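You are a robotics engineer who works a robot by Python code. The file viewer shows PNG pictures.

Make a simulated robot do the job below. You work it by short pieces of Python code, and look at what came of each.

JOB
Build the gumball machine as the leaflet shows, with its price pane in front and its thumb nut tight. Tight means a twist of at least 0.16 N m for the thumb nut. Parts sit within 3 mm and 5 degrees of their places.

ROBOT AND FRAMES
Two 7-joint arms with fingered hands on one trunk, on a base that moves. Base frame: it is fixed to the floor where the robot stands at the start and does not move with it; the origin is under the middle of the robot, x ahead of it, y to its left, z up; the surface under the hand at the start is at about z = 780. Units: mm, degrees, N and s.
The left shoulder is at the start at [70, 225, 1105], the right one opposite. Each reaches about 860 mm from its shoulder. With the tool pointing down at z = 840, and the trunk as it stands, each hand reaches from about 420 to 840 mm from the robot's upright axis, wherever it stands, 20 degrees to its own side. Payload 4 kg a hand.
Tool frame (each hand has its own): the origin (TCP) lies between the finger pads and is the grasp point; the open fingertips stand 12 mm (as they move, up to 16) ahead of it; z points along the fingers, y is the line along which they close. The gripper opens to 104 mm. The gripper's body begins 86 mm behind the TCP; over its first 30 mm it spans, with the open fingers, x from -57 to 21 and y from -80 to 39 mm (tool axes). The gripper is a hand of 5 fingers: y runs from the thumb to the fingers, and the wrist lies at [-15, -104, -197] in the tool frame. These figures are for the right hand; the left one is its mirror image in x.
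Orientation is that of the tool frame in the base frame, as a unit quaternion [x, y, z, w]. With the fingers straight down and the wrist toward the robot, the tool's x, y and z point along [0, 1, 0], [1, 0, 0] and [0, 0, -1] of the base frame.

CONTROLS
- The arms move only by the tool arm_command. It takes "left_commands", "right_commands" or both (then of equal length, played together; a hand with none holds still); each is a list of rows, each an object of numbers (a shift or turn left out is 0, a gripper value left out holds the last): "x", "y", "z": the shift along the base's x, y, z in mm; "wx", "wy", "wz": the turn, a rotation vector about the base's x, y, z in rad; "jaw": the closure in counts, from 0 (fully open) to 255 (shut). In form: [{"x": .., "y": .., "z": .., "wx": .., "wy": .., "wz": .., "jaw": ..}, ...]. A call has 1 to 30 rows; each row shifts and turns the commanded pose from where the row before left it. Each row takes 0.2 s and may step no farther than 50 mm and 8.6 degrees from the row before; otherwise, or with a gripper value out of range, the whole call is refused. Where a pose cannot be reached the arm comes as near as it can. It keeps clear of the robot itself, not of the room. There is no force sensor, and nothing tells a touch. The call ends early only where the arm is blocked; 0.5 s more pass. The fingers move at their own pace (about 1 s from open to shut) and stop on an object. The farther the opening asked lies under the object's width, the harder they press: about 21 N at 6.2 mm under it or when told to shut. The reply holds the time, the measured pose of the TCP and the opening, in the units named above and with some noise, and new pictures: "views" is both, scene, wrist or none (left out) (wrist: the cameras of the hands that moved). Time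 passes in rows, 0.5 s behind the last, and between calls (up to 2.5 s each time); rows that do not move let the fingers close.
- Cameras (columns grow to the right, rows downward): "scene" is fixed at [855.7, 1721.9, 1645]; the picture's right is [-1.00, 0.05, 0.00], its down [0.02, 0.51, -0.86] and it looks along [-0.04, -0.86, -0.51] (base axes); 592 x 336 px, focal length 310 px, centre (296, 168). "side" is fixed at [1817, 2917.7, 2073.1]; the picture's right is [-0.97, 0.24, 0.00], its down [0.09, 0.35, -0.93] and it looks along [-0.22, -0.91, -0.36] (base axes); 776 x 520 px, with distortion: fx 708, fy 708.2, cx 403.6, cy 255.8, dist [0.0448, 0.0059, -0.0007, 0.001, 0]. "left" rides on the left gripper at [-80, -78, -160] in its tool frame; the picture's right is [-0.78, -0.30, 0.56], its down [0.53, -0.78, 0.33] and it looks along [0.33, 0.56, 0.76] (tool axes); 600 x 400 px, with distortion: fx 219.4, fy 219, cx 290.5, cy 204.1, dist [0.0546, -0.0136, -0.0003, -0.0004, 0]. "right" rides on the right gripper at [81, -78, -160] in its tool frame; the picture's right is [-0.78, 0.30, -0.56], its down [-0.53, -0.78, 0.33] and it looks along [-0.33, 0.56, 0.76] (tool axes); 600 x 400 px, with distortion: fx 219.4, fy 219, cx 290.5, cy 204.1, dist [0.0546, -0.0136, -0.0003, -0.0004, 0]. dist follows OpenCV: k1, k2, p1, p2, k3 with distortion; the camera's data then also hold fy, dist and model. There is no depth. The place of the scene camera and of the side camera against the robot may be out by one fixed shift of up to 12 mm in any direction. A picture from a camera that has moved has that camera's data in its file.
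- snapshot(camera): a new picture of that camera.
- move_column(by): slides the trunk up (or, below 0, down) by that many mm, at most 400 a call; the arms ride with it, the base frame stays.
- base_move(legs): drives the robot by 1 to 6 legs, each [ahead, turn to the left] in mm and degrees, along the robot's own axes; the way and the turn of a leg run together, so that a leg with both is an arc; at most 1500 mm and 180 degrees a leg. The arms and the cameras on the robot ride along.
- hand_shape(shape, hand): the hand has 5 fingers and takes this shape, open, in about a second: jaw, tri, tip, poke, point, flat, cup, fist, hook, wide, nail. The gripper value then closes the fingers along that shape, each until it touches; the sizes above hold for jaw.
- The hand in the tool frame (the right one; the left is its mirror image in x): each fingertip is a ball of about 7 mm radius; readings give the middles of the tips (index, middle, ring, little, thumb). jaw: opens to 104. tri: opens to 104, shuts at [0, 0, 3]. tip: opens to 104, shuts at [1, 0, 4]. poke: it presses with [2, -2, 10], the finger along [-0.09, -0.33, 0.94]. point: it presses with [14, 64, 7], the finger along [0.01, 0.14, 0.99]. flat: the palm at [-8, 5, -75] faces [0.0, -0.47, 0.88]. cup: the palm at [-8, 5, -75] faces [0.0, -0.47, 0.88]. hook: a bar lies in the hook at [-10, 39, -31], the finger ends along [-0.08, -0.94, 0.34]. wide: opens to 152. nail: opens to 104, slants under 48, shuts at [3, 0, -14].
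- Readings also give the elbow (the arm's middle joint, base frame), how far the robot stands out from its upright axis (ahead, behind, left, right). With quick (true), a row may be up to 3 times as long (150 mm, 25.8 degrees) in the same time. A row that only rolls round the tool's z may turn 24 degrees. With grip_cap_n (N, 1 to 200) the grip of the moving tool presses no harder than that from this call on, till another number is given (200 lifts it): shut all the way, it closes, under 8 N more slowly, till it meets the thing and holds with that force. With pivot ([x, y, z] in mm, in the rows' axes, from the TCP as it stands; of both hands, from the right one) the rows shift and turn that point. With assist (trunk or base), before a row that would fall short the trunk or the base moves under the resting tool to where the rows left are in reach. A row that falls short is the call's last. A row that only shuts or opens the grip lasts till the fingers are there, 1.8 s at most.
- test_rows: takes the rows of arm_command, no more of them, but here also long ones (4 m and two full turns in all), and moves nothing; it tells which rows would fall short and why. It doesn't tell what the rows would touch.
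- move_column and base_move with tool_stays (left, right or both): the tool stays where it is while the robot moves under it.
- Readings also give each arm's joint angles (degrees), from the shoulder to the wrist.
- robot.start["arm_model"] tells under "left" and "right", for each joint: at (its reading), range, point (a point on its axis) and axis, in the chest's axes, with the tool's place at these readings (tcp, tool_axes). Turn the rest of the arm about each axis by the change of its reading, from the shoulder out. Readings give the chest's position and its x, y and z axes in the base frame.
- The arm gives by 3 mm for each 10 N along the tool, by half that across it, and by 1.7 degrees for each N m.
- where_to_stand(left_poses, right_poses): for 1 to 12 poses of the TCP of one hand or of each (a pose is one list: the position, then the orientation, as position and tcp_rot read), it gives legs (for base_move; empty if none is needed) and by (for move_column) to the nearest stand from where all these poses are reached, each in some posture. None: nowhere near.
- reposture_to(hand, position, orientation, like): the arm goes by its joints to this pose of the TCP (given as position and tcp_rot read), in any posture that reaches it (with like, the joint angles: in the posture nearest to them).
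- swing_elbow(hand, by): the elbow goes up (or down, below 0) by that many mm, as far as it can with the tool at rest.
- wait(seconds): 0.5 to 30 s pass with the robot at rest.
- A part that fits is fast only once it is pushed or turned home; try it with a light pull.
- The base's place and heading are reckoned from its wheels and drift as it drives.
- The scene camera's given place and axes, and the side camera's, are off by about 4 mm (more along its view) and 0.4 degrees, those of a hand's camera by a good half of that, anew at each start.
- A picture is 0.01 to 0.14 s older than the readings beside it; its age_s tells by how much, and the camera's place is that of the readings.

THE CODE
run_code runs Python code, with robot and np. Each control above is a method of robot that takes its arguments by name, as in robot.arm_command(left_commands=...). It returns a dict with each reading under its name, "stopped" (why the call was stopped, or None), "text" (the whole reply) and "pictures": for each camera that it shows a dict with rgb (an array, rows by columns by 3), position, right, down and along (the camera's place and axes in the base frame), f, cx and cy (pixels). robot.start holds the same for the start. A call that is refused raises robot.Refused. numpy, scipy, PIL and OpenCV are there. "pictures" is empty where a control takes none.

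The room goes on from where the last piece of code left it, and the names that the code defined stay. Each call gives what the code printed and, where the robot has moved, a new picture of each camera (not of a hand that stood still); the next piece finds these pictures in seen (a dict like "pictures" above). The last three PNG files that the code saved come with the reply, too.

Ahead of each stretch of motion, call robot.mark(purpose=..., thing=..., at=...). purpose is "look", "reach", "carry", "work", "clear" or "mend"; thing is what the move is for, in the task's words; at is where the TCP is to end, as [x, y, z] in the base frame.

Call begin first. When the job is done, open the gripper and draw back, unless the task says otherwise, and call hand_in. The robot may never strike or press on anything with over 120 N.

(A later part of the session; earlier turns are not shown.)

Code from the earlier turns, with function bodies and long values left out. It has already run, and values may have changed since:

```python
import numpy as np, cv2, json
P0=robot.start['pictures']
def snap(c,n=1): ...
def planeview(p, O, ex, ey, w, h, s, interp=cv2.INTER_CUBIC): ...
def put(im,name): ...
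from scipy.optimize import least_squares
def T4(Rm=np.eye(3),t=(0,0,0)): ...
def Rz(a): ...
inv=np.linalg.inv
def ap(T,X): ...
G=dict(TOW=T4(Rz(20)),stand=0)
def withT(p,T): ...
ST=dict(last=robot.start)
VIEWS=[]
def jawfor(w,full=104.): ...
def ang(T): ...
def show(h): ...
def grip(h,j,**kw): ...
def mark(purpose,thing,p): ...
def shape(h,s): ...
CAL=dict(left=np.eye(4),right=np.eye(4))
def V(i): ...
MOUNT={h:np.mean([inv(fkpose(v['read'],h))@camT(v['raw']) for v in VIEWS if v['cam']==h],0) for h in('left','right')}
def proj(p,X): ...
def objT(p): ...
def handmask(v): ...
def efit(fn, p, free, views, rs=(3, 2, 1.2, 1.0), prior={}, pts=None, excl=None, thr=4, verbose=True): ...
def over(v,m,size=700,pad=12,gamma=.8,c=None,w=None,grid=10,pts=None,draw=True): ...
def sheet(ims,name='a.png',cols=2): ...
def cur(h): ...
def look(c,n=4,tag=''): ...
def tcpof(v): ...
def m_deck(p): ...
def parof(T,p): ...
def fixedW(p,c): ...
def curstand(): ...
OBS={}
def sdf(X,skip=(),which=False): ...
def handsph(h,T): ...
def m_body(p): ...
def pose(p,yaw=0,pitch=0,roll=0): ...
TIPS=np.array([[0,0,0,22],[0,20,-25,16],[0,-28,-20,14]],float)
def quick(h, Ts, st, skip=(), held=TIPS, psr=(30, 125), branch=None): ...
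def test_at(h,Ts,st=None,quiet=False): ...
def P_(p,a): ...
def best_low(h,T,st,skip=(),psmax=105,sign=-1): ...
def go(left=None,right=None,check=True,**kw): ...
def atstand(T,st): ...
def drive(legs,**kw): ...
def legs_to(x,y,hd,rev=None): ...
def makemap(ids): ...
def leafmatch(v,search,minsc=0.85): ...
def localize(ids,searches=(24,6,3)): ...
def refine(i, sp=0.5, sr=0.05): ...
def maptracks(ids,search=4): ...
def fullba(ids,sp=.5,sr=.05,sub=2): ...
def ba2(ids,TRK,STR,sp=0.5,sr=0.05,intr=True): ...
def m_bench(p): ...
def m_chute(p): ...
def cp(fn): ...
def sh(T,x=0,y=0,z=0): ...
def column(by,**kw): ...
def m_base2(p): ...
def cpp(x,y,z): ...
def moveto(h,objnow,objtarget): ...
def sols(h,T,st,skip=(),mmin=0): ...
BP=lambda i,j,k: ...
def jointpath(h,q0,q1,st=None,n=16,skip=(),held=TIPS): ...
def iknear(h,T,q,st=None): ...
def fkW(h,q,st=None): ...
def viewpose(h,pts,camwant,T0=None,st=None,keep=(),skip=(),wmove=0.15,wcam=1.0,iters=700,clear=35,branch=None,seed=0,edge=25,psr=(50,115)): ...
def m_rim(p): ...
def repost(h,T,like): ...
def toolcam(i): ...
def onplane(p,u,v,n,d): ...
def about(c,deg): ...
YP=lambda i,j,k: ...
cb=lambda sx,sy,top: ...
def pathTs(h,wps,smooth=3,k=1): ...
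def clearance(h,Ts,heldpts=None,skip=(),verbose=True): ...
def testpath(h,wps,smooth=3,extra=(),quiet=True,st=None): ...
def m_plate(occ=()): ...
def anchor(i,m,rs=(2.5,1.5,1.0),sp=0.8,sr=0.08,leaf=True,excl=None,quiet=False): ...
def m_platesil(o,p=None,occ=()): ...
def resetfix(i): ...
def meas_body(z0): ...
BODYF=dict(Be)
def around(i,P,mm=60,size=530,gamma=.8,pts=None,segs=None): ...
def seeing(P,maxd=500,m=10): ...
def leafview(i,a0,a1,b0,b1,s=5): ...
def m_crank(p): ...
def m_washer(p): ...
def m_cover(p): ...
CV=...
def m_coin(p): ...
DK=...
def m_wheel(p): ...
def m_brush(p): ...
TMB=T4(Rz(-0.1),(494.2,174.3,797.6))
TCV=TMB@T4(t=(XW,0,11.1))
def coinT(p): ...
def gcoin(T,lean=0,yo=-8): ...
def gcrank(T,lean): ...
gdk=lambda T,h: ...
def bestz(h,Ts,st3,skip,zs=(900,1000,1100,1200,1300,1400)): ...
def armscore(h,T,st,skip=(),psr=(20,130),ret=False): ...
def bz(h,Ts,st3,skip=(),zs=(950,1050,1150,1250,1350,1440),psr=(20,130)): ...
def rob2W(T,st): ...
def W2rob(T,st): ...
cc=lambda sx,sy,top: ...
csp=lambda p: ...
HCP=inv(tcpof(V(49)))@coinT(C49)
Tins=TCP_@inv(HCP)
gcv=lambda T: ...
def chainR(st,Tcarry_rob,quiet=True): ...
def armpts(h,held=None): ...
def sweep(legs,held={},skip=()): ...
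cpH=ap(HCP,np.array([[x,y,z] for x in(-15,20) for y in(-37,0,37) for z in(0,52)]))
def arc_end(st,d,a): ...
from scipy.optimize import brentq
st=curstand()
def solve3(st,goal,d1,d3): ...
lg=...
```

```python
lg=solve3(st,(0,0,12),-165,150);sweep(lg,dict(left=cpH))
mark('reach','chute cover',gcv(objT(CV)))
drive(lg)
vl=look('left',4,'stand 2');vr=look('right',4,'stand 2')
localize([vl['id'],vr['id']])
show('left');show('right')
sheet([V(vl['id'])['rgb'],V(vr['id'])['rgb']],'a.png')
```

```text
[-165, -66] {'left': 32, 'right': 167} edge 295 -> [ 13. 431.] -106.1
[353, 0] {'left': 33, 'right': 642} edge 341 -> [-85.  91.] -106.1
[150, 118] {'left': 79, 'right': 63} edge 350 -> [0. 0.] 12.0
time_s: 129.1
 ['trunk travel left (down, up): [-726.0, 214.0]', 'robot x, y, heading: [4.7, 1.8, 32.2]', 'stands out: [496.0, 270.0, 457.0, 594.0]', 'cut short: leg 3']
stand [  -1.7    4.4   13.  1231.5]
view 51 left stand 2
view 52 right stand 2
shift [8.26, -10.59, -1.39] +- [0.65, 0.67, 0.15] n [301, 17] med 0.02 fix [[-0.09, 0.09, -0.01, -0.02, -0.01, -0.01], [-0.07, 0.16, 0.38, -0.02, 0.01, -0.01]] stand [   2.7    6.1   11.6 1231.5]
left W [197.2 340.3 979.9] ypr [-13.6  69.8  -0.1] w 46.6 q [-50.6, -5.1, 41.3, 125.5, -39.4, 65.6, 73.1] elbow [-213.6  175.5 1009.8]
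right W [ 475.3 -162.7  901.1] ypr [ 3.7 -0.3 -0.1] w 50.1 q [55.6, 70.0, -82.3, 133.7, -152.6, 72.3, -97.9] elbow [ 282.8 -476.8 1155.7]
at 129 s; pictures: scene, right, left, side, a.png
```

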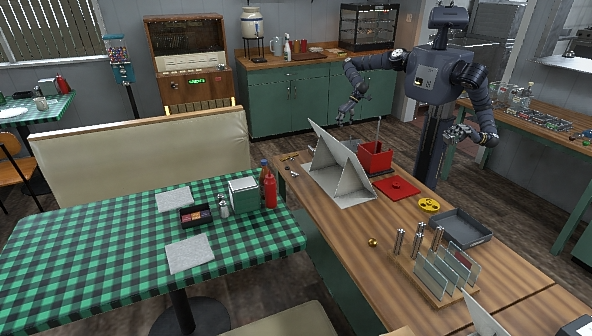

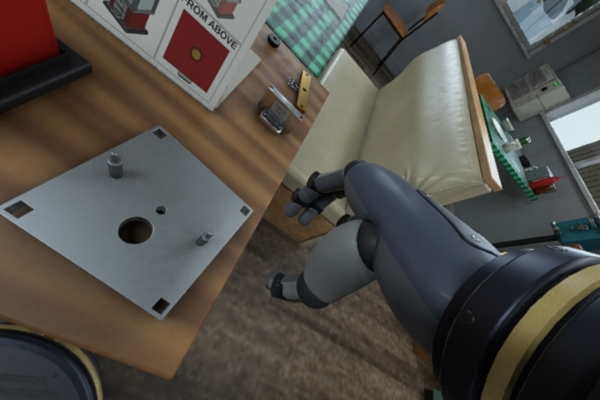

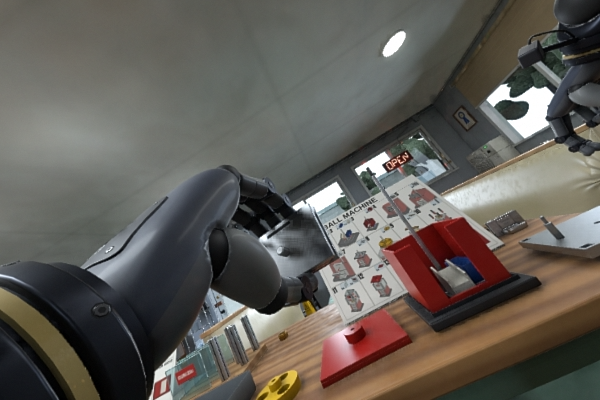

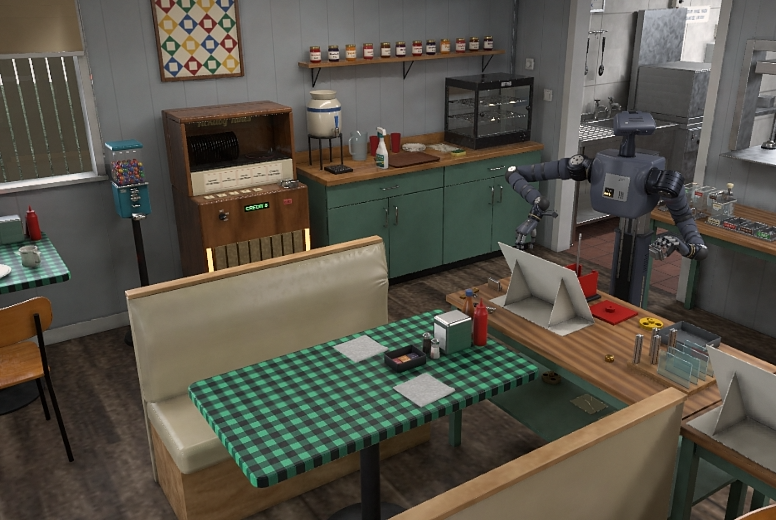

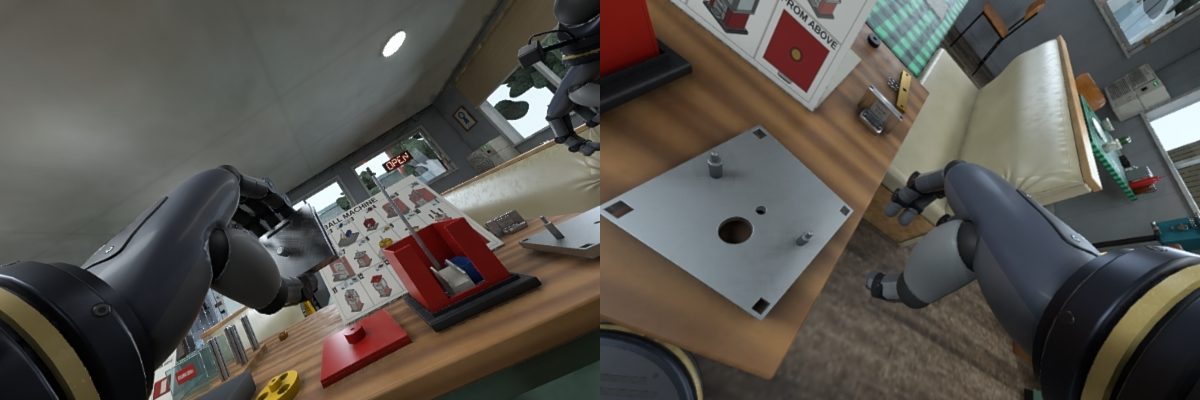

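```python
print(ST['last']['stopped'])
vr=V(52)
CV2=efit(m_cover,CV,'x y yaw',[vr],rs=(2,1.2,1,.8));DK2=efit(m_deck,DK,'x y z yaw',[vr],rs=(2,1.2,1,.8),excl=['pin'])
Twait=pose([400,325,905],-25,75)
g=gcv(objT(CV));p=gcv(TCV)
WR=[(pose([640,-110,900],0,4),42,jawfor(60)),(sh(g,z=50,x=-3),35,jawfor(36)),(sh(g,z=22),22,jawfor(34)),(g,12,None)]
WL=[(Twait,22,None)]
ok,Ts=testpath('right',WR,quiet=False,extra=[sh(g,z=60),pose([540,-40,930],0,8),pose([425,90,965],0,6),sh(p,z=110),p,sh(p,z=100)]);clearance('right',Ts,TIPS[:,:3],skip=('cover',))
ok,Ts=testpath('left',WL,quiet=False,extra=[sh(Tins,z=75,x=-40,y=40),sh(Tins,z=70),sh(Tins,z=15),sh(Tins,z=20,x=-60)]);clearance('left',Ts,cpH)
c=withT(P0['left'],Twait@MOUNT['left']@CAL['left']);print(c['position'],proj(c,ap(TMB,np.array([[-62,31,109],[-62,-31,109],[-62,-31,11],[-62,31,160]]))))
```

```text
None
x=731.09(0.16) y=-91.47(0.14) yaw=-2.55(0.39)
   n/medres: [(52, 104, 0.18)]
x=471.65(0.04) y=-55.94(0.05) z=803.63(0.13) yaw=-8.27(0.04)
   n/medres: [(52, 173, 0.14)]
right every row is in reach
hand [101, 98, 91, 91, 103, 123, 95, 71, 53, 47, 44, 43, 42, 42]
held [76, 75, 79, 94, 107, 119, 99, 82, 73, 66, 63, 50, 42, 39]
left every row is in reach
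hand [257, 252, 236, 216, 195, 175, 155, 136, 119, 103, 89, 81, 78]
held [213, 208, 195, 177, 161, 146, 133, 119, 101, 85, 70, 60, 57]
[209.8 324.4 871.9] [[398.3 197. ]
 [451.1 170.8]
 [529.8 258. ]
 [370.5 159.3]]
at 129 s; pictures: scene, side
```

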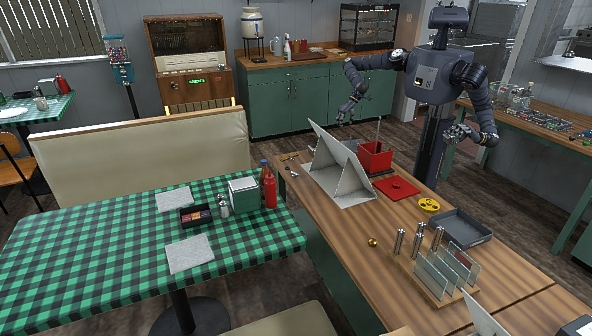

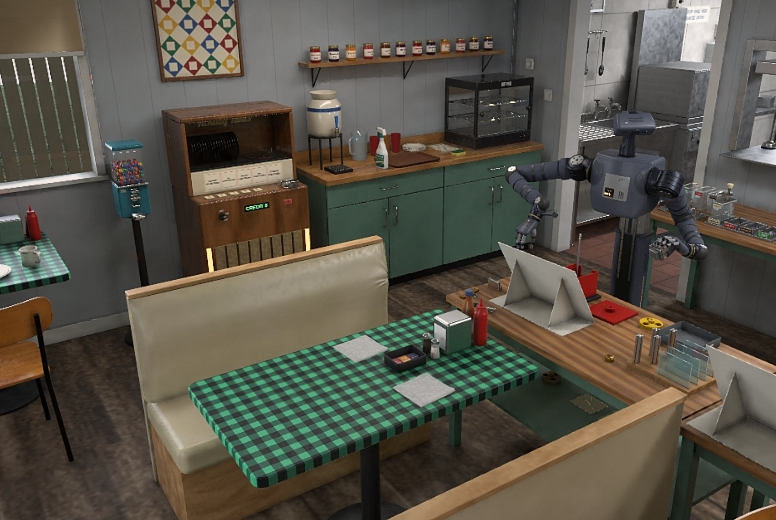

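```python
print(ST['last']['right_fingertips'])
Dn=fixedW(snap('side',8),'D')
vl=V(51);vr=V(52);Tr=cur('right')
sheet([around(vl,ap(Tr,np.array([[0,0,-50.]]))[0],110,size=800),around(V(46),ap(T4(t=(364,11,887)),np.array([[0,0,50.]]))[0],90,size=800)],'a.png')
```

```text
[[8.1, 32.2, 4.5], [-8.9, 31.9, 3.3], [-24.5, -6.9, -55.4], [-35.8, -7.9, -61.3], [-0.5, -33.0, 3.2]]
at 129 s; pictures: a.png
```

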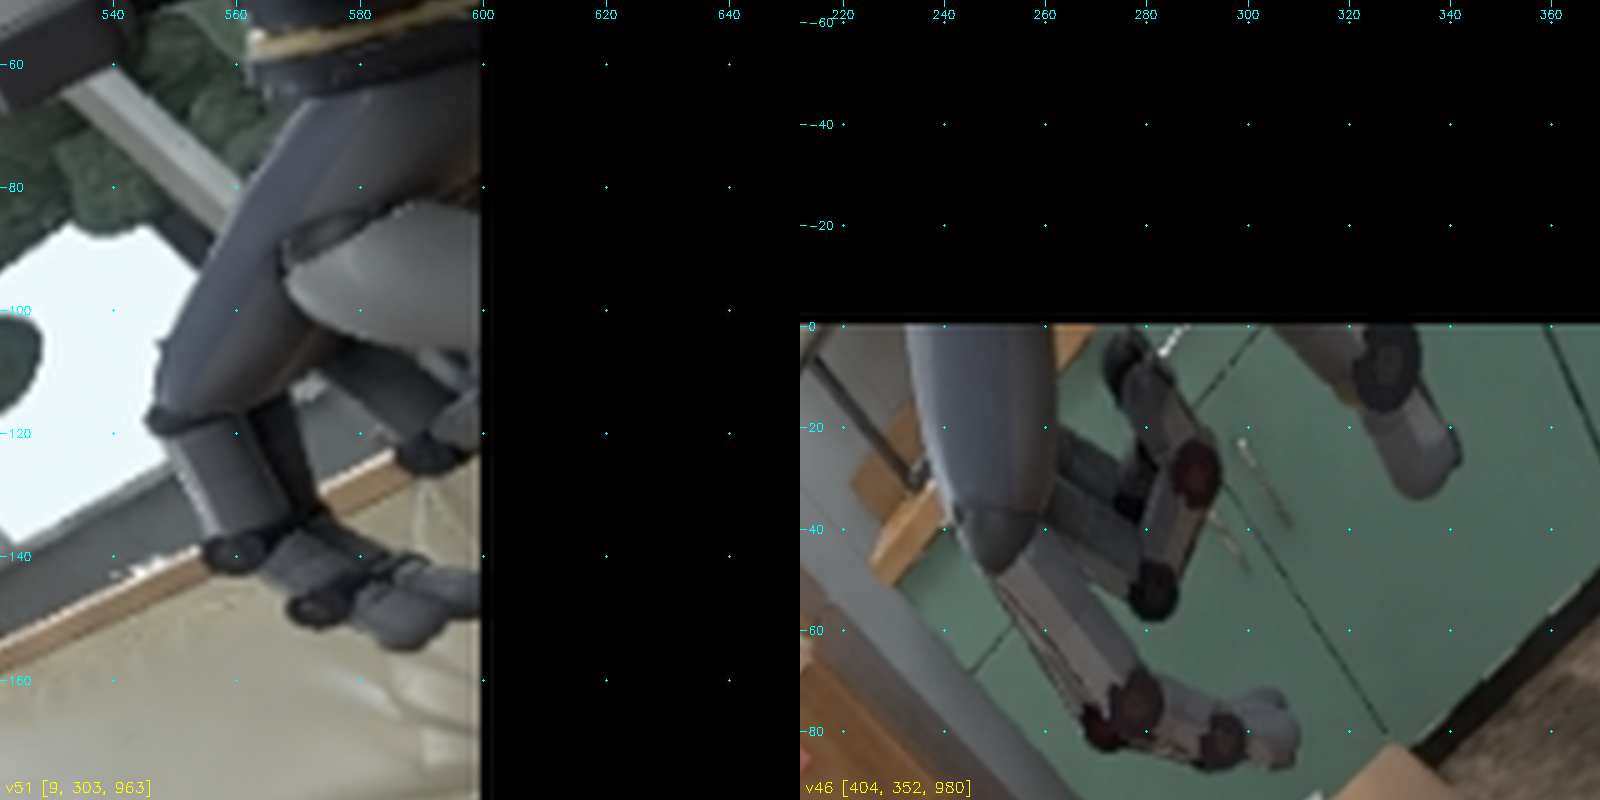

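```python
mark('reach','chute cover',g)
shape('right','jaw')
go(left=WL,right=WR)
v=look('right',4,'at cover');v=refine(v['id'])
CV3=efit(m_cover,CV,'x y z yaw',[v],rs=(2.5,1.5,1,.8),prior=dict(z=.7))
tp=ap(tcpof(v),np.array(ST['last']['right_fingertips']));print(ap(inv(objT(CV3)),tp).round(1))
put(over(v,m_cover(CV3),size=900,pad=30,pts=tp,gamma=.7),'a.png')
```

```text
right jaw 97.6 [[6.0, 57.4, 2.6], [-11.7, 58.8, 4.7], [-27.5, 48.9, 1.0], [-42.9, 46.1, -14.9], [-0.3, -58.2, 1.4]]
left W [401.5 327.4 904.4] ypr [-24.7  75.   -0.1] w 46.1 q [-18.0, 17.0, 10.5, 95.4, -34.3, 54.1, 59.3] elbow [-72.6 321.6 926.6]
   err [ 1.5  2.4 -0.6] [-0.1  0.1  0.3] rows 13
right W [731.4 -81.  818.7] ypr [-2.5  5.9  0.1] w 33.6 q [60.9, 31.6, -80.9, 68.4, -152.5, 53.2, -109.1] elbow [ 399.  -305.1 1090.6]
   err [ 0.4 -1.  -0.3] [ 0.1  0.1 -0. ] rows 13
view 53 right at cover
view 53 n 16 fix [-0.76, -0.51, -0.45, -0.0, -0.0, -0.01]
x=733.02(0.28) y=-94.57(0.25) z=774.77(0.51) yaw=-3.72(0.30)
   n/medres: [(53, 58, 0.19)]
[[ 21.   21.2  41.9]
 [ 23.4   4.4  42.1]
 [ 22.4 -12.2  46. ]
 [ 24.3 -27.5  59.3]
 [-27.1  14.5  38.5]]
at 133 s; pictures: scene, right, left, side, a.png
```

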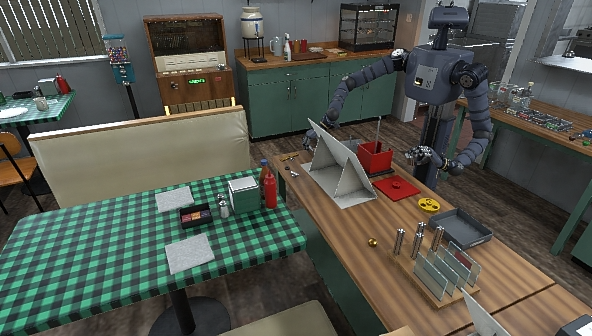

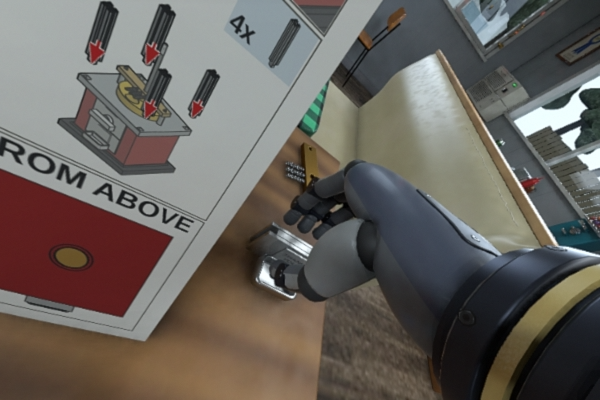

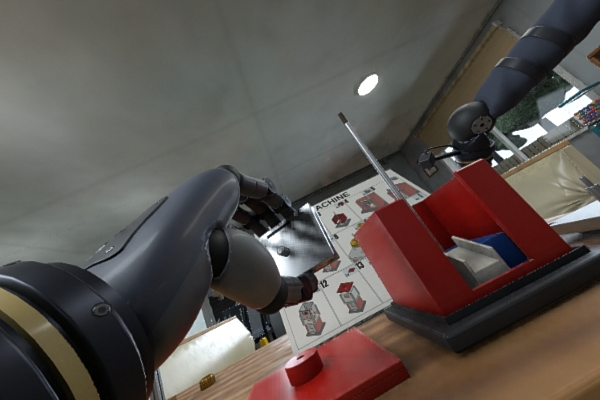

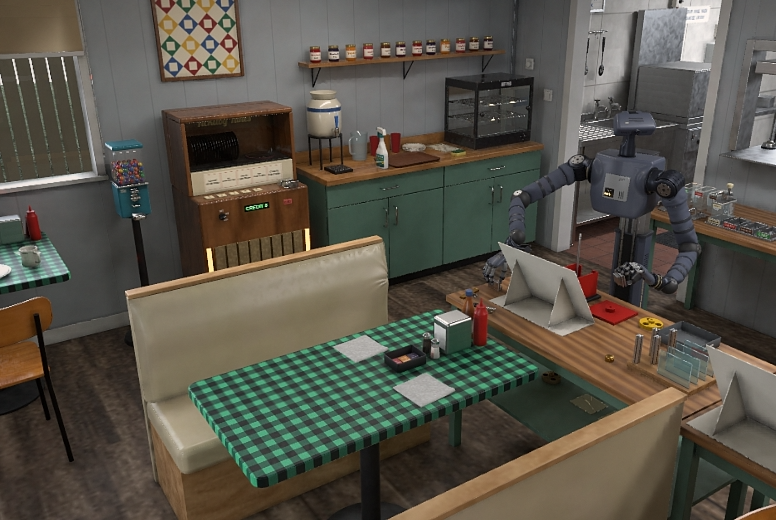

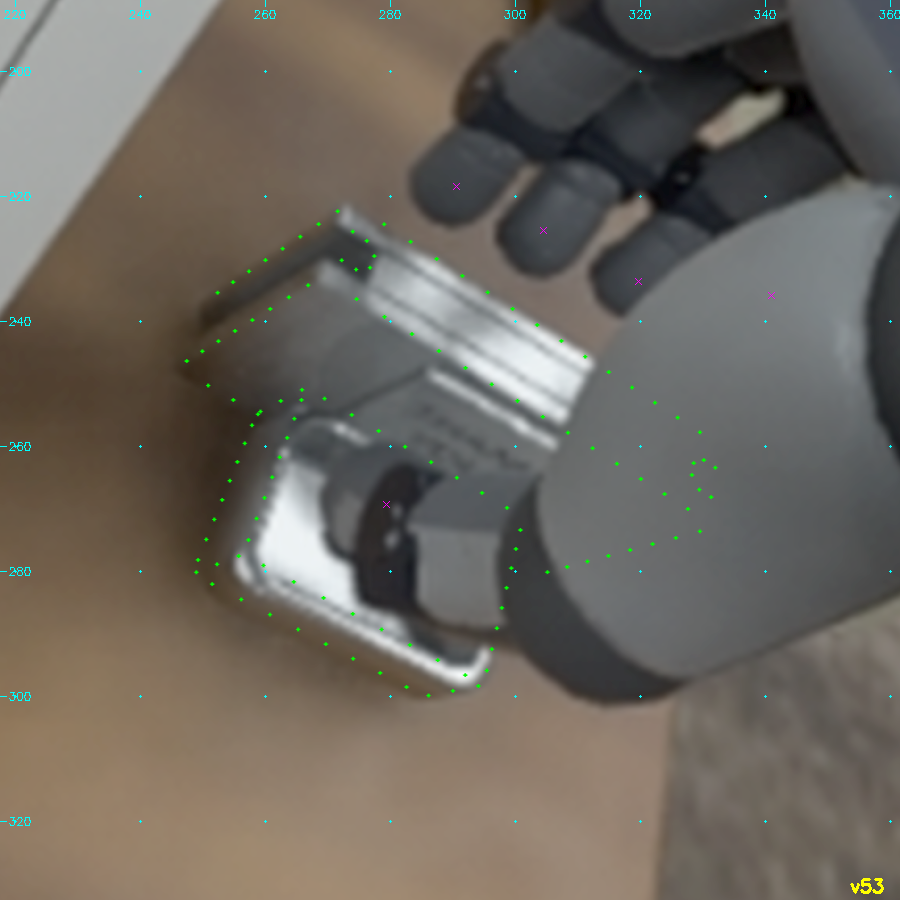

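```python
v=V(53)
cv_=lambda x,y,z:(lambda p: ap(objT(p),np.array([[x(p),y(p),z(p)]])))
CV3=efit(m_cover,dict(CV,g=6.3,d=7),'x y yaw t h g d',[v],rs=(2,1.2,1,.8),prior=dict(h=.5,t=1,g=1,d=1),excl=['cup','bot'])
tp=ap(tcpof(v),np.array(ST['last']['right_fingertips']));print(ap(inv(objT(CV3)),tp).round(1))
pv=planeview(v,ap(objT(CV3),np.array([[15,45,CV3['h']]]))[0],objT(CV3)[:3,:3]@[0,-1,0],objT(CV3)[:3,:3]@[-1,0,0],50,30,16)
for k in range(0,31,5): cv2.line(pv,(0,k*16),(10,k*16),(0,255,255),1);cv2.putText(pv,str(15-k),(12,k*16+4),0,.45,(0,255,255),1)
for k in range(0,51,5): cv2.line(pv,(k*16,0),(k*16,10),(0,255,255),1);cv2.putText(pv,str(45-k),(k*16-8,24),0,.45,(0,255,255),1)
sheet([over(v,m_cover(CV3),size=800,c=(280,250),w=80,gamma=.7),pv],'a.png')
```

```text
x=729.82(0.35) y=-91.80(0.26) yaw=-2.29(0.33) t=11.74(0.17) h=43.81(0.50) g=6.13(0.30) d=7.00(0.24)
   n/medres: [(53, 36, 0.08)]
[[ 24.8  18.   36.7]
 [ 26.8   1.2  36.8]
 [ 25.4 -15.4  40.8]
 [ 26.9 -30.8  54.1]
 [-23.4  12.6  33.3]]
at 133 s; pictures: a.png
```

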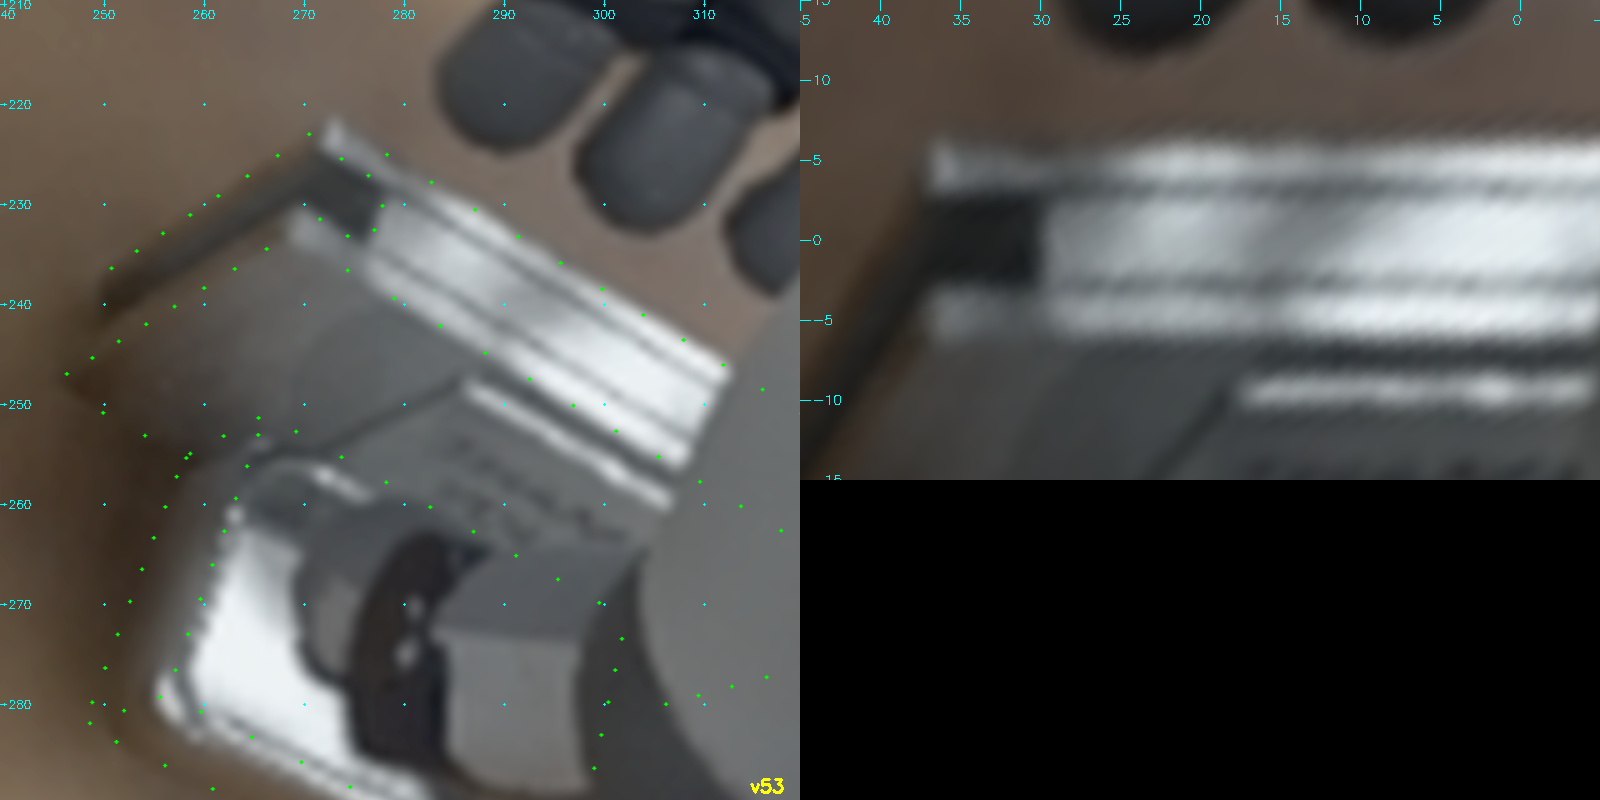

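```python
Tn=moveto('right',tcpof(v),objT(CV3)@pose([-0.5,12,39.5],0,2))
go(right=[(Tn,3,jawfor(22),3)],smooth=1)
r=grip('right',jawfor(4),grip_cap_n=14)
v=look('right',4,'cover gripped');v=refine(v['id'])
CV4=efit(m_cover,CV3,'x y z yaw ry',[v],rs=(2,1.2,1,.8),prior=dict(z=.5),excl=['bot'])
tp=ap(tcpof(v),np.array(ST['last']['right_fingertips']));print(ap(inv(objT(CV4)),tp).round(1))
put(over(v,m_cover(CV4),size=900,pad=10,pts=tp,gamma=.7),'a.png')
```

```text
right W [730.1 -80.5 819.1] ypr [-2.4  2.1 -0.3] w 23.6 q [62.2, 30.6, -80.9, 66.1, -146.6, 54.5, -113.8] elbow [ 403.6 -296.8 1100.8]
   err [ 0.3  0.4 -0.4] [-0.3 -0.1 -0.1] rows 2
right W [730.3 -80.4 819. ] ypr [-2.4  2.2 -0.3] w 10.7 q [62.2, 30.6, -80.9, 66.1, -146.7, 54.4, -113.7] elbow [ 403.6 -296.8 1100.8]
   tips [[5.9, 11.9, 4.3], [-11.1, 10.6, 2.9], [-27.5, 9.3, 0.0], [-43.2, 9.3, -13.0], [1.1, -11.3, 2.0]]
view 54 right cover gripped
view 54 n 20 fix [-1.07, 0.28, -0.45, 0.0, 0.01, -0.05]
Traceback (most recent call last):
  File "code133", line 6, in <module>
    CV4=efit(m_cover,CV3,'x y z yaw ry',[v],rs=(2,1.2,1,.8),prior=dict(z=.5),excl=['bot'])
  File "code17", line 90, in efit
    so=least_squares(res,[p[k] for k in free],loss='cauchy' if r else 'linear',f_scale=max(1,r*.8),x_scale=1.0,diff_step=None,max_nfev=25);p.update(zip(free,map(float,so.x)))
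                          ~^^^
KeyError: 'ry'
at 135 s; pictures: scene, right, side
```

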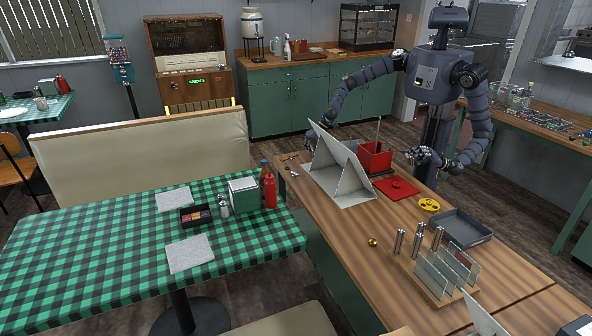

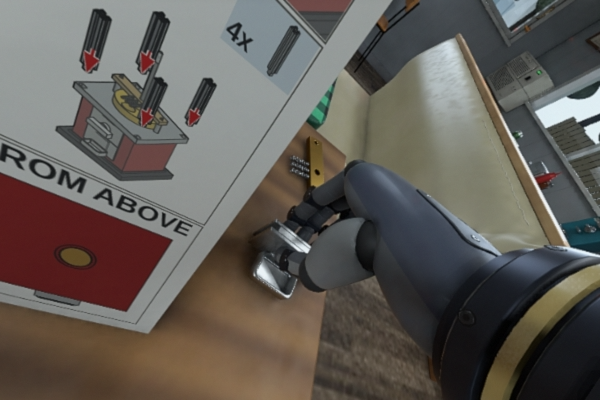

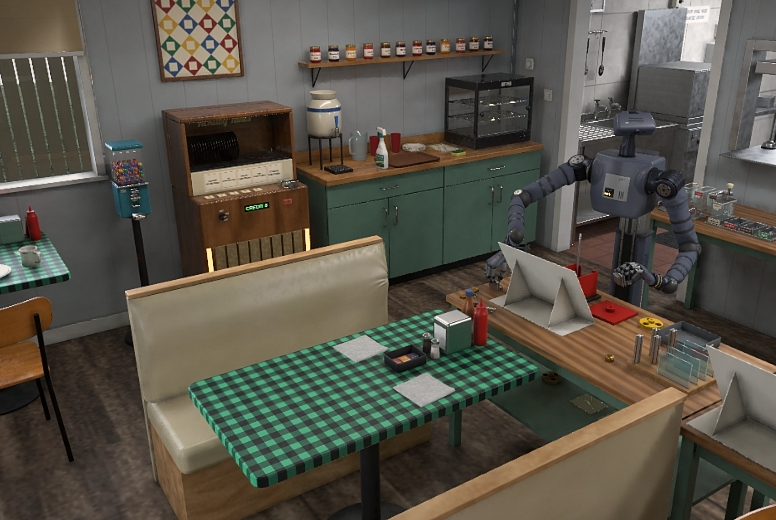

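```python
v=V(54);CV3.update(rx=0,ry=0)
CV4=efit(m_cover,CV3,'x y z yaw ry',[v],rs=(2,1.2,1,.8),prior=dict(z=.3,ry=1),excl=['bot','cup'])
tp=ap(tcpof(v),np.array(ST['last']['right_fingertips']));print(ap(inv(objT(CV4)),tp).round(1))
put(over(v,m_cover(CV4),size=900,pad=10,pts=tp,gamma=.7),'a.png')
HCV=inv(tcpof(v))@objT(CV4);p=TCV@inv(HCV);print(p[:3,3],ang(p))
Tc=cur('right')
WR=[(sh(Tc,z=25),16,None),(sh(Tc,z=70,x=-30),35,None),(pose([540,-30,945],0,4),45,None),(pose([440,110,975],0,3),45,None),(sh(p,z=118,x=-4),30,None),(sh(p,z=103),12,None)]
ok,Ts=testpath('right',WR,quiet=False,extra=[p,sh(p,z=100)])
cvH=ap(HCV,np.array([[x,y,z] for x in(-33,6) for y in(-37,0,37) for z in(0,44)]))
clearance('right',Ts,cvH,skip=('cover',));
```

```text
x=724.60(1.29) y=-90.30(0.46) z=780.00(0.30) yaw=-10.80(1.92) ry=-0.49(1.09)
   n/medres: [(54, 17, 0.18)]
[[ 14.3  19.1  34.7]
 [ 15.4   2.1  36.1]
 [ 16.4 -14.3  39. ]
 [ 18.4 -29.9  52.1]
 [ -8.1  10.9  36.3]]
[437.2 185.9 847.3] [ 8.3  1.7 -0.2]
right every row is in reach
hand [41, 42, 43, 46, 47, 62, 93, 104, 96, 89, 88, 77, 52, 36, 30, 27, 26, 25]
held [0, 4, 16, 34, 31, 31, 51, 81, 64, 66, 47, 22, 26, 26, 22, 15, 8, 5]
at 135 s; pictures: scene, side, a.png
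```

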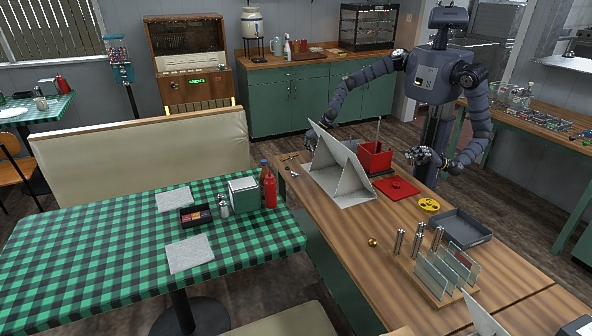

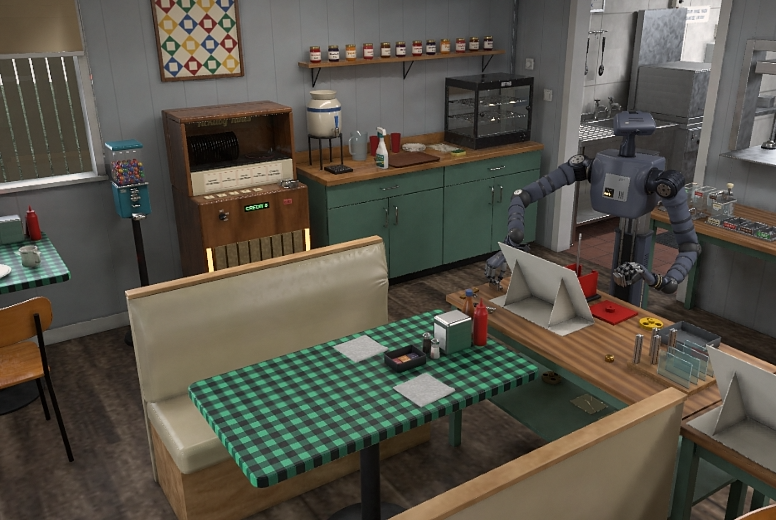

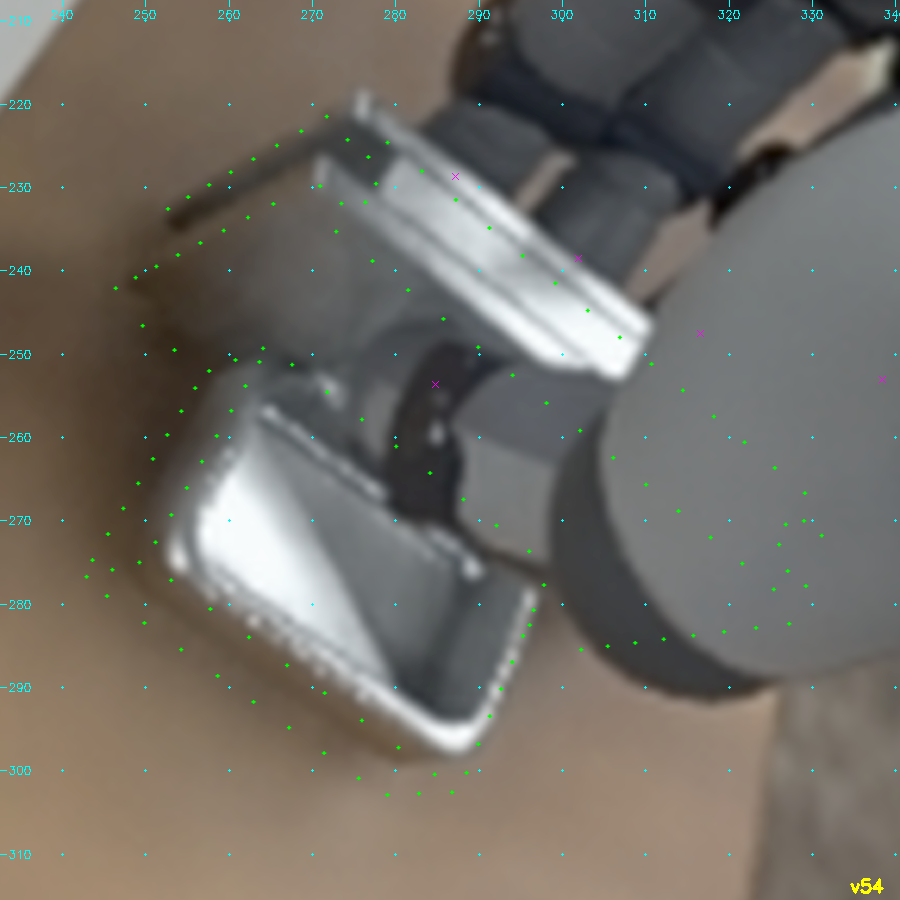

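```python
cvp=lambda sx,y,top:(lambda p: ap(objT(p),np.array([[sx*p['t']/2 if abs(sx)==1 else np.sign(sx)*p['g']/2,p['w']/2*y if abs(y)==1 else np.sign(y)*(p['w']/2-p['d']),p['h']*top]])))
v3=V(53)
print(proj(v3,np.r_[cvp(1,1,1)(CV3),cvp(-1,1,1)(CV3),cvp(.5,.5,1)(CV3),cvp(-.5,.5,1)(CV3),cvp(1,1,0)(CV3),cvp(-1,1,0)(CV3)]))
P54=[(v,cvp(1,1,1),(276.1,218.6),.5),(v,cvp(-1,1,1),(270.2,229.3),.5),(v,cvp(.5,.5,1),(279.9,225.4),.5),(v,cvp(-.5,.5,1),(277,231),.5)]
CV4=efit(m_cover,dict(CV3,yaw=-6.5),'x y z yaw rx ry',[v],rs=(0,1.2,1,.8),pts=P54,prior=dict(z=.3,ry=1,rx=.5,yaw=2),excl=['bot','cup'])
tp=ap(tcpof(v),np.array(ST['last']['right_fingertips']));print(ap(inv(objT(CV4)),tp).round(1))
put(over(v,m_cover(CV4),size=900,pad=10,pts=tp,gamma=.7),'a.png')
HCV=inv(tcpof(v))@objT(CV4);p=TCV@inv(HCV);print(p[:3,3],ang(p))
```

```text
[[272.6 221.5]
 [268.4 233. ]
 [278.4 228.3]
 [276.3 234.3]
 [249.  237.4]
 [244.5 247.9]]
x=727.93(1.02) y=-92.13(0.53) z=779.98(0.30) yaw=-8.86(1.12) rx=-0.15(0.47) ry=0.25(0.92)
   n/medres: [(54, 19, 0.13)]
[[ 10.9  19.8  34.9]
 [ 11.4   2.8  36.3]
 [ 11.9 -13.7  39.2]
 [ 13.1 -29.3  52.2]
 [-11.7  12.4  36.2]]
[433.6 187.  847.4] [ 6.4  2.4 -0.2]
at 135 s; pictures: a.png
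```

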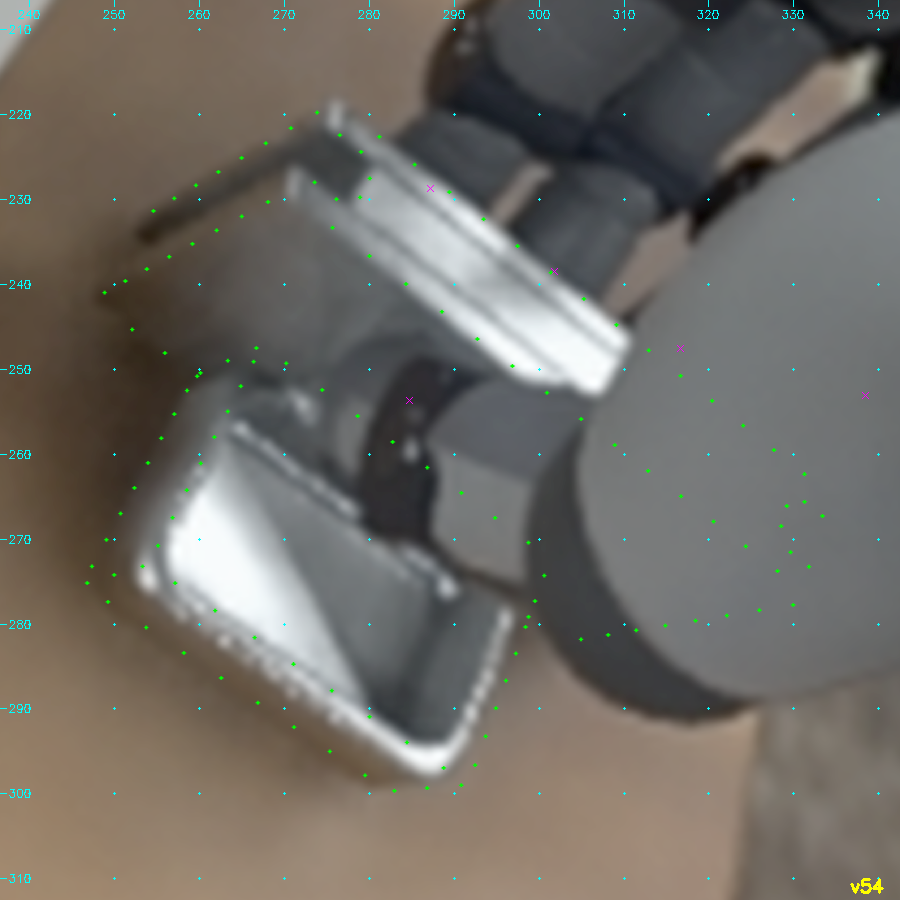

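```python
WR=[(sh(Tc,z=25),16,None),(sh(Tc,z=70,x=-30,y=-5),35,None),(pose([540,-35,945],3,4),45,None),(pose([438,110,975],6,3),45,None),(sh(p,z=118,x=-2),30,None),(sh(p,z=105),12,None)]
print(testpath('right',WR,extra=[p,sh(p,z=100)])[0])
mark('carry','chute cover',p)
go(right=WR)
OBS.pop('cover',None)
vr=look('right',6,'cover over slot');vl=look('left',6,'cover over slot')
pc=parof(tcpof(vr)@HCV,CV4)
MB=lambda *occ:(lambda m:(m.occ.extend(sum([o.occ for o in occ],[])),m)[1])(m_body(BODYF))
sheet([over(vr,m_cover(pc),size=800,pad=40,gamma=.7),over(vl,m_cover(pc),size=800,pad=40,gamma=.7),over(vr,MB(m_cover(pc)),size=800,pad=10,gamma=.7),over(vl,MB(m_cover(pc)),size=800,pad=10,gamma=.7)],'a.png')
```

```text
True
right W [434.6 188.  951.2] ypr [ 6.2  2.5 -0.2] w 10.5 q [83.5, 1.6, -99.1, 104.0, -135.8, 96.2, -70.8] elbow [ 433.1 -124.4 1188. ]
   err [ 1.1  1.  -1.2] [ 0.  -0.1 -0.2] rows 17
view 55 right cover over slot
view 56 left cover over slot
at 139 s; pictures: scene, right, side, a.png
```

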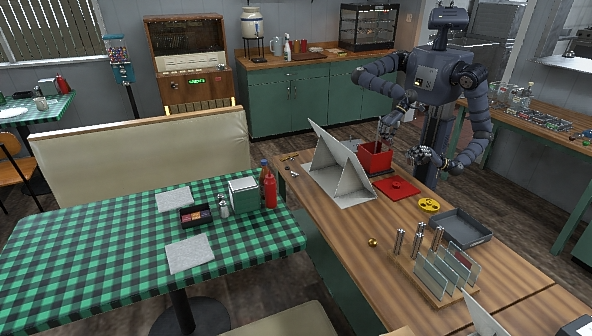

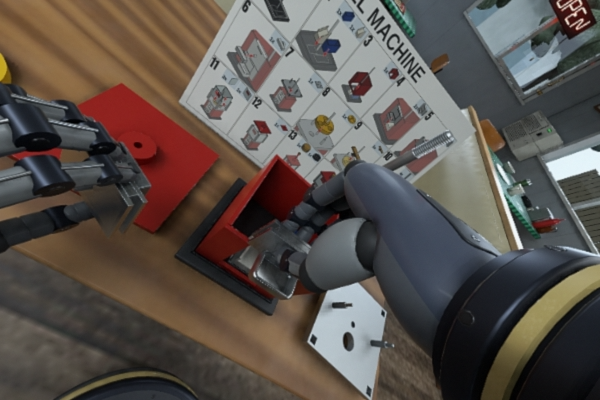

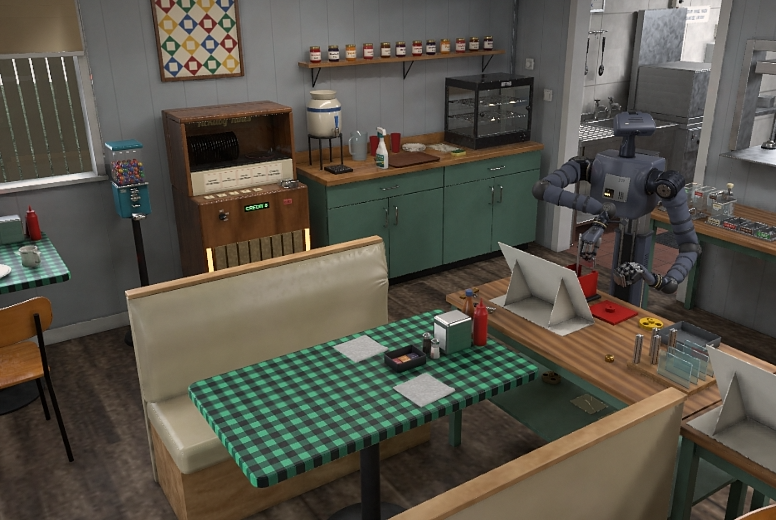

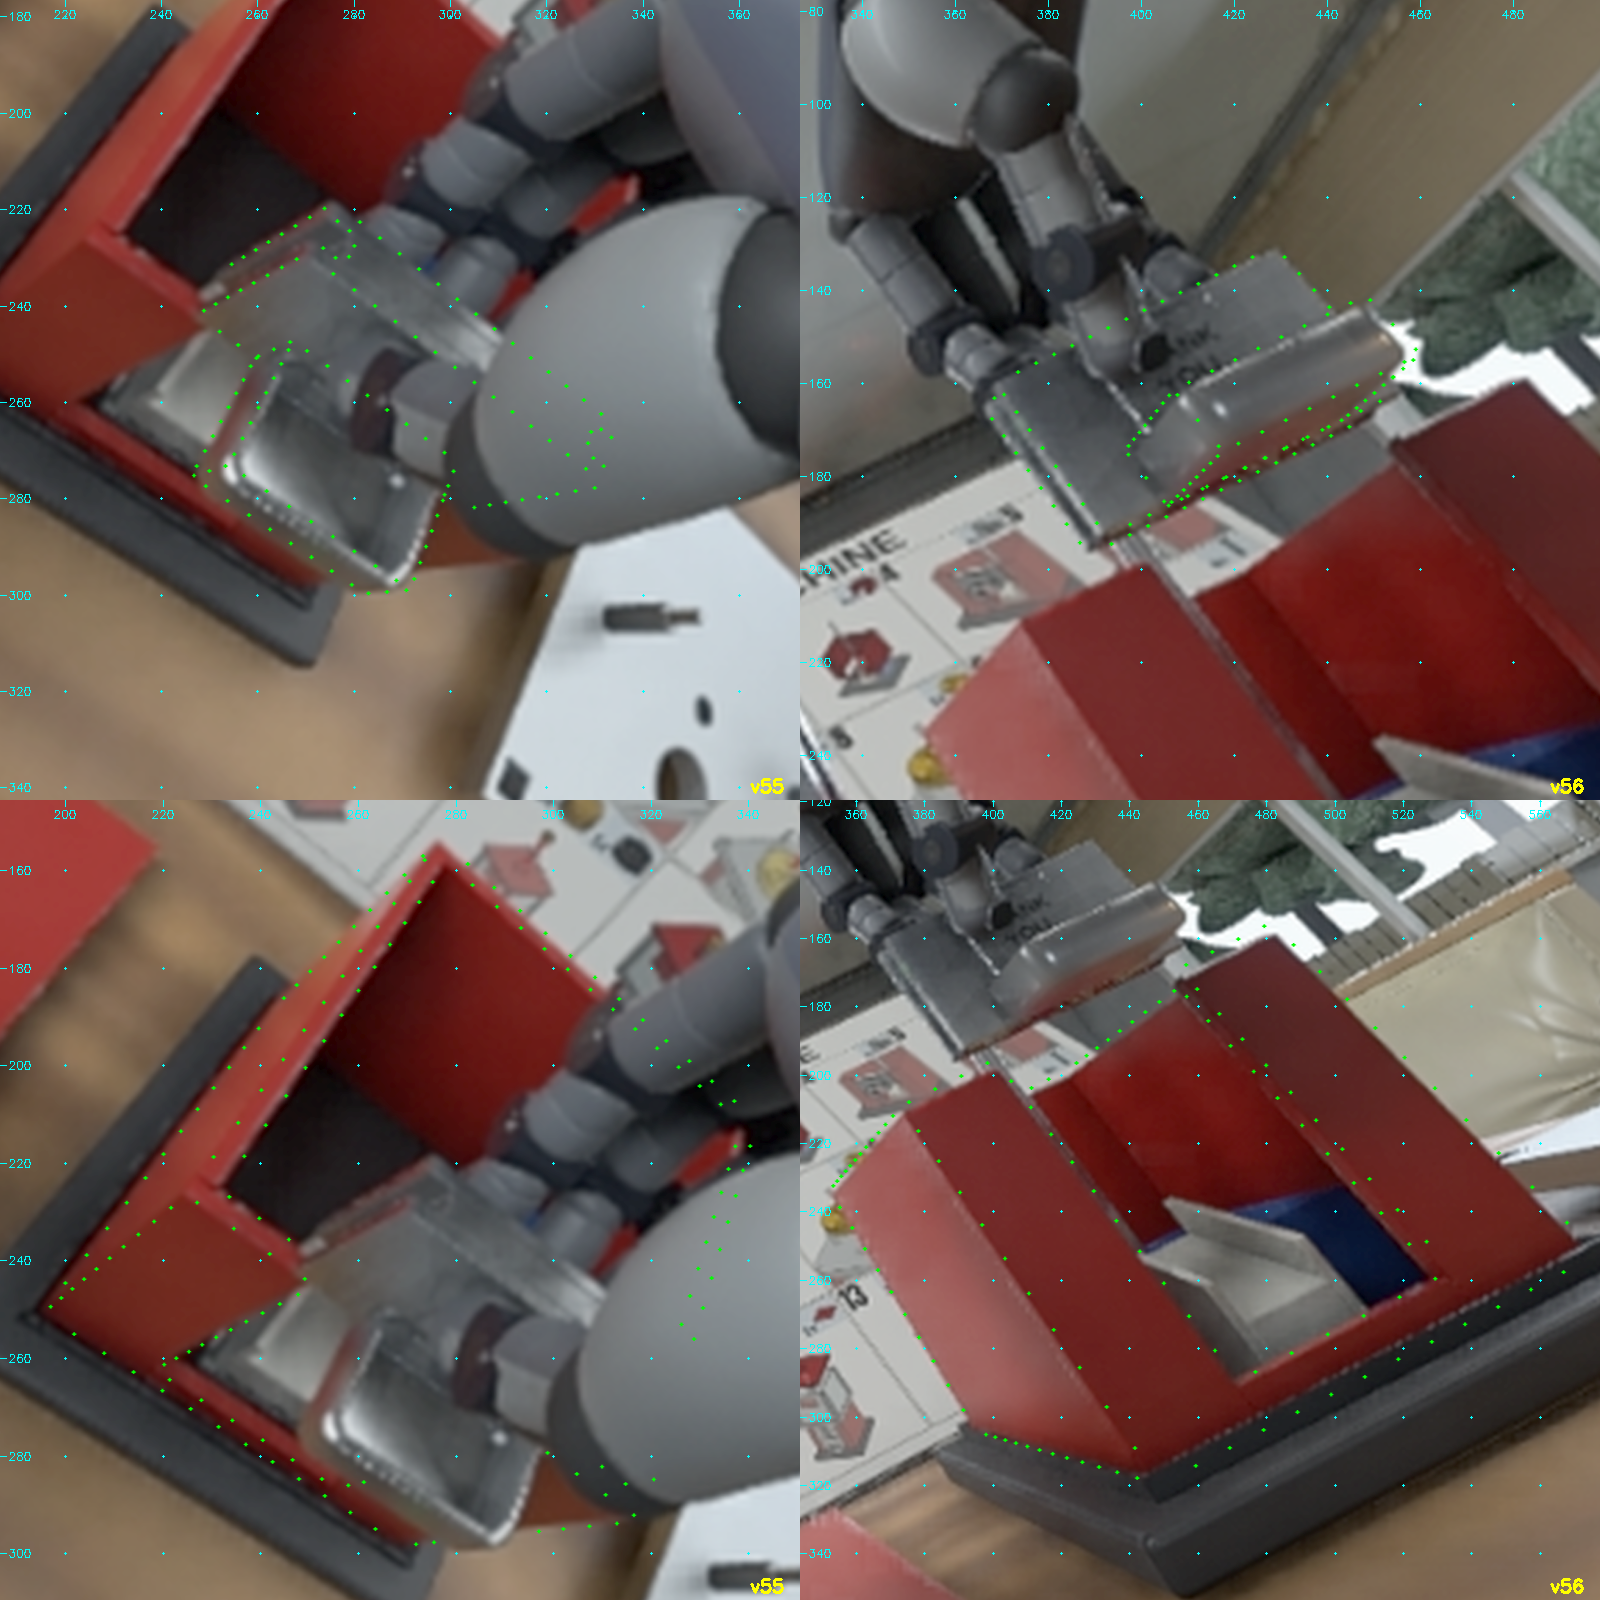

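```python
def setmask(i,polys,base=False):
    m=handmask(V(i)).copy() if base else np.zeros((400,600),np.uint8)
    for pl in polys: cv2.fillPoly(m,[np.array(pl,np.int32)],1)
    VIEWS[i]['raw']['mask']=m
RH55=[(340,160),(300,190),(284,212),(281,221),(310,244),(300,254),(283,247),(275,258),(280,272),(298,280),(305,292),(330,294),(372,280),(430,340),(430,400),(600,400),(600,240),(490,240),(370,155)]
setmask(55,[RH55])
def m_body2(p):
    m=m_body(p);return m
for i in(55,56):
    resetfix(i);anchor(i,[MB(m_cover(pc)),m_platesil(V(i)['position'],occ=[m_body(BODYF),m_cover(pc)])],rs=(3,2,1.2,1),sp=1.5,sr=.15,excl=['o0'])
vr,vl=V(55),V(56)
Bt=efit(lambda p:(lambda m:(m.occ.extend(m_cover(pc).occ),m)[1])(m_body(p)),BODYF,'x y yaw a h s sl t',[vr,vl,V(46),V(47)],rs=(2,1.2,1,.8),excl=['o0'])
sheet([over(vr,m_body(Bt),size=800,pad=10,gamma=.7),over(vl,m_body(Bt),size=800,pad=10,gamma=.7)],'a.png')
```

```text
anchor 55 n [80, 52] 333 shift W [-0.03, -0.64, 1.46] rot [-0.05, -0.12, -0.03] med 0.02
anchor 56 n [87, 46] 148 shift W [-1.21, -1.14, 4.2] rot [-0.4, 0.04, -0.05] med 0.05
x=494.18(0.06) y=174.40(0.04) yaw=-0.13(0.04) a=125.34(0.09) h=109.29(0.07) s=61.59(0.14) sl=12.48(0.13) t=5.02(0.07)
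   n/medres: [(55, 80, 0.24), (56, 93, 0.15), (46, 71, 0.14), (47, 50, 0.19)]
at 139 s; pictures: a.png
```

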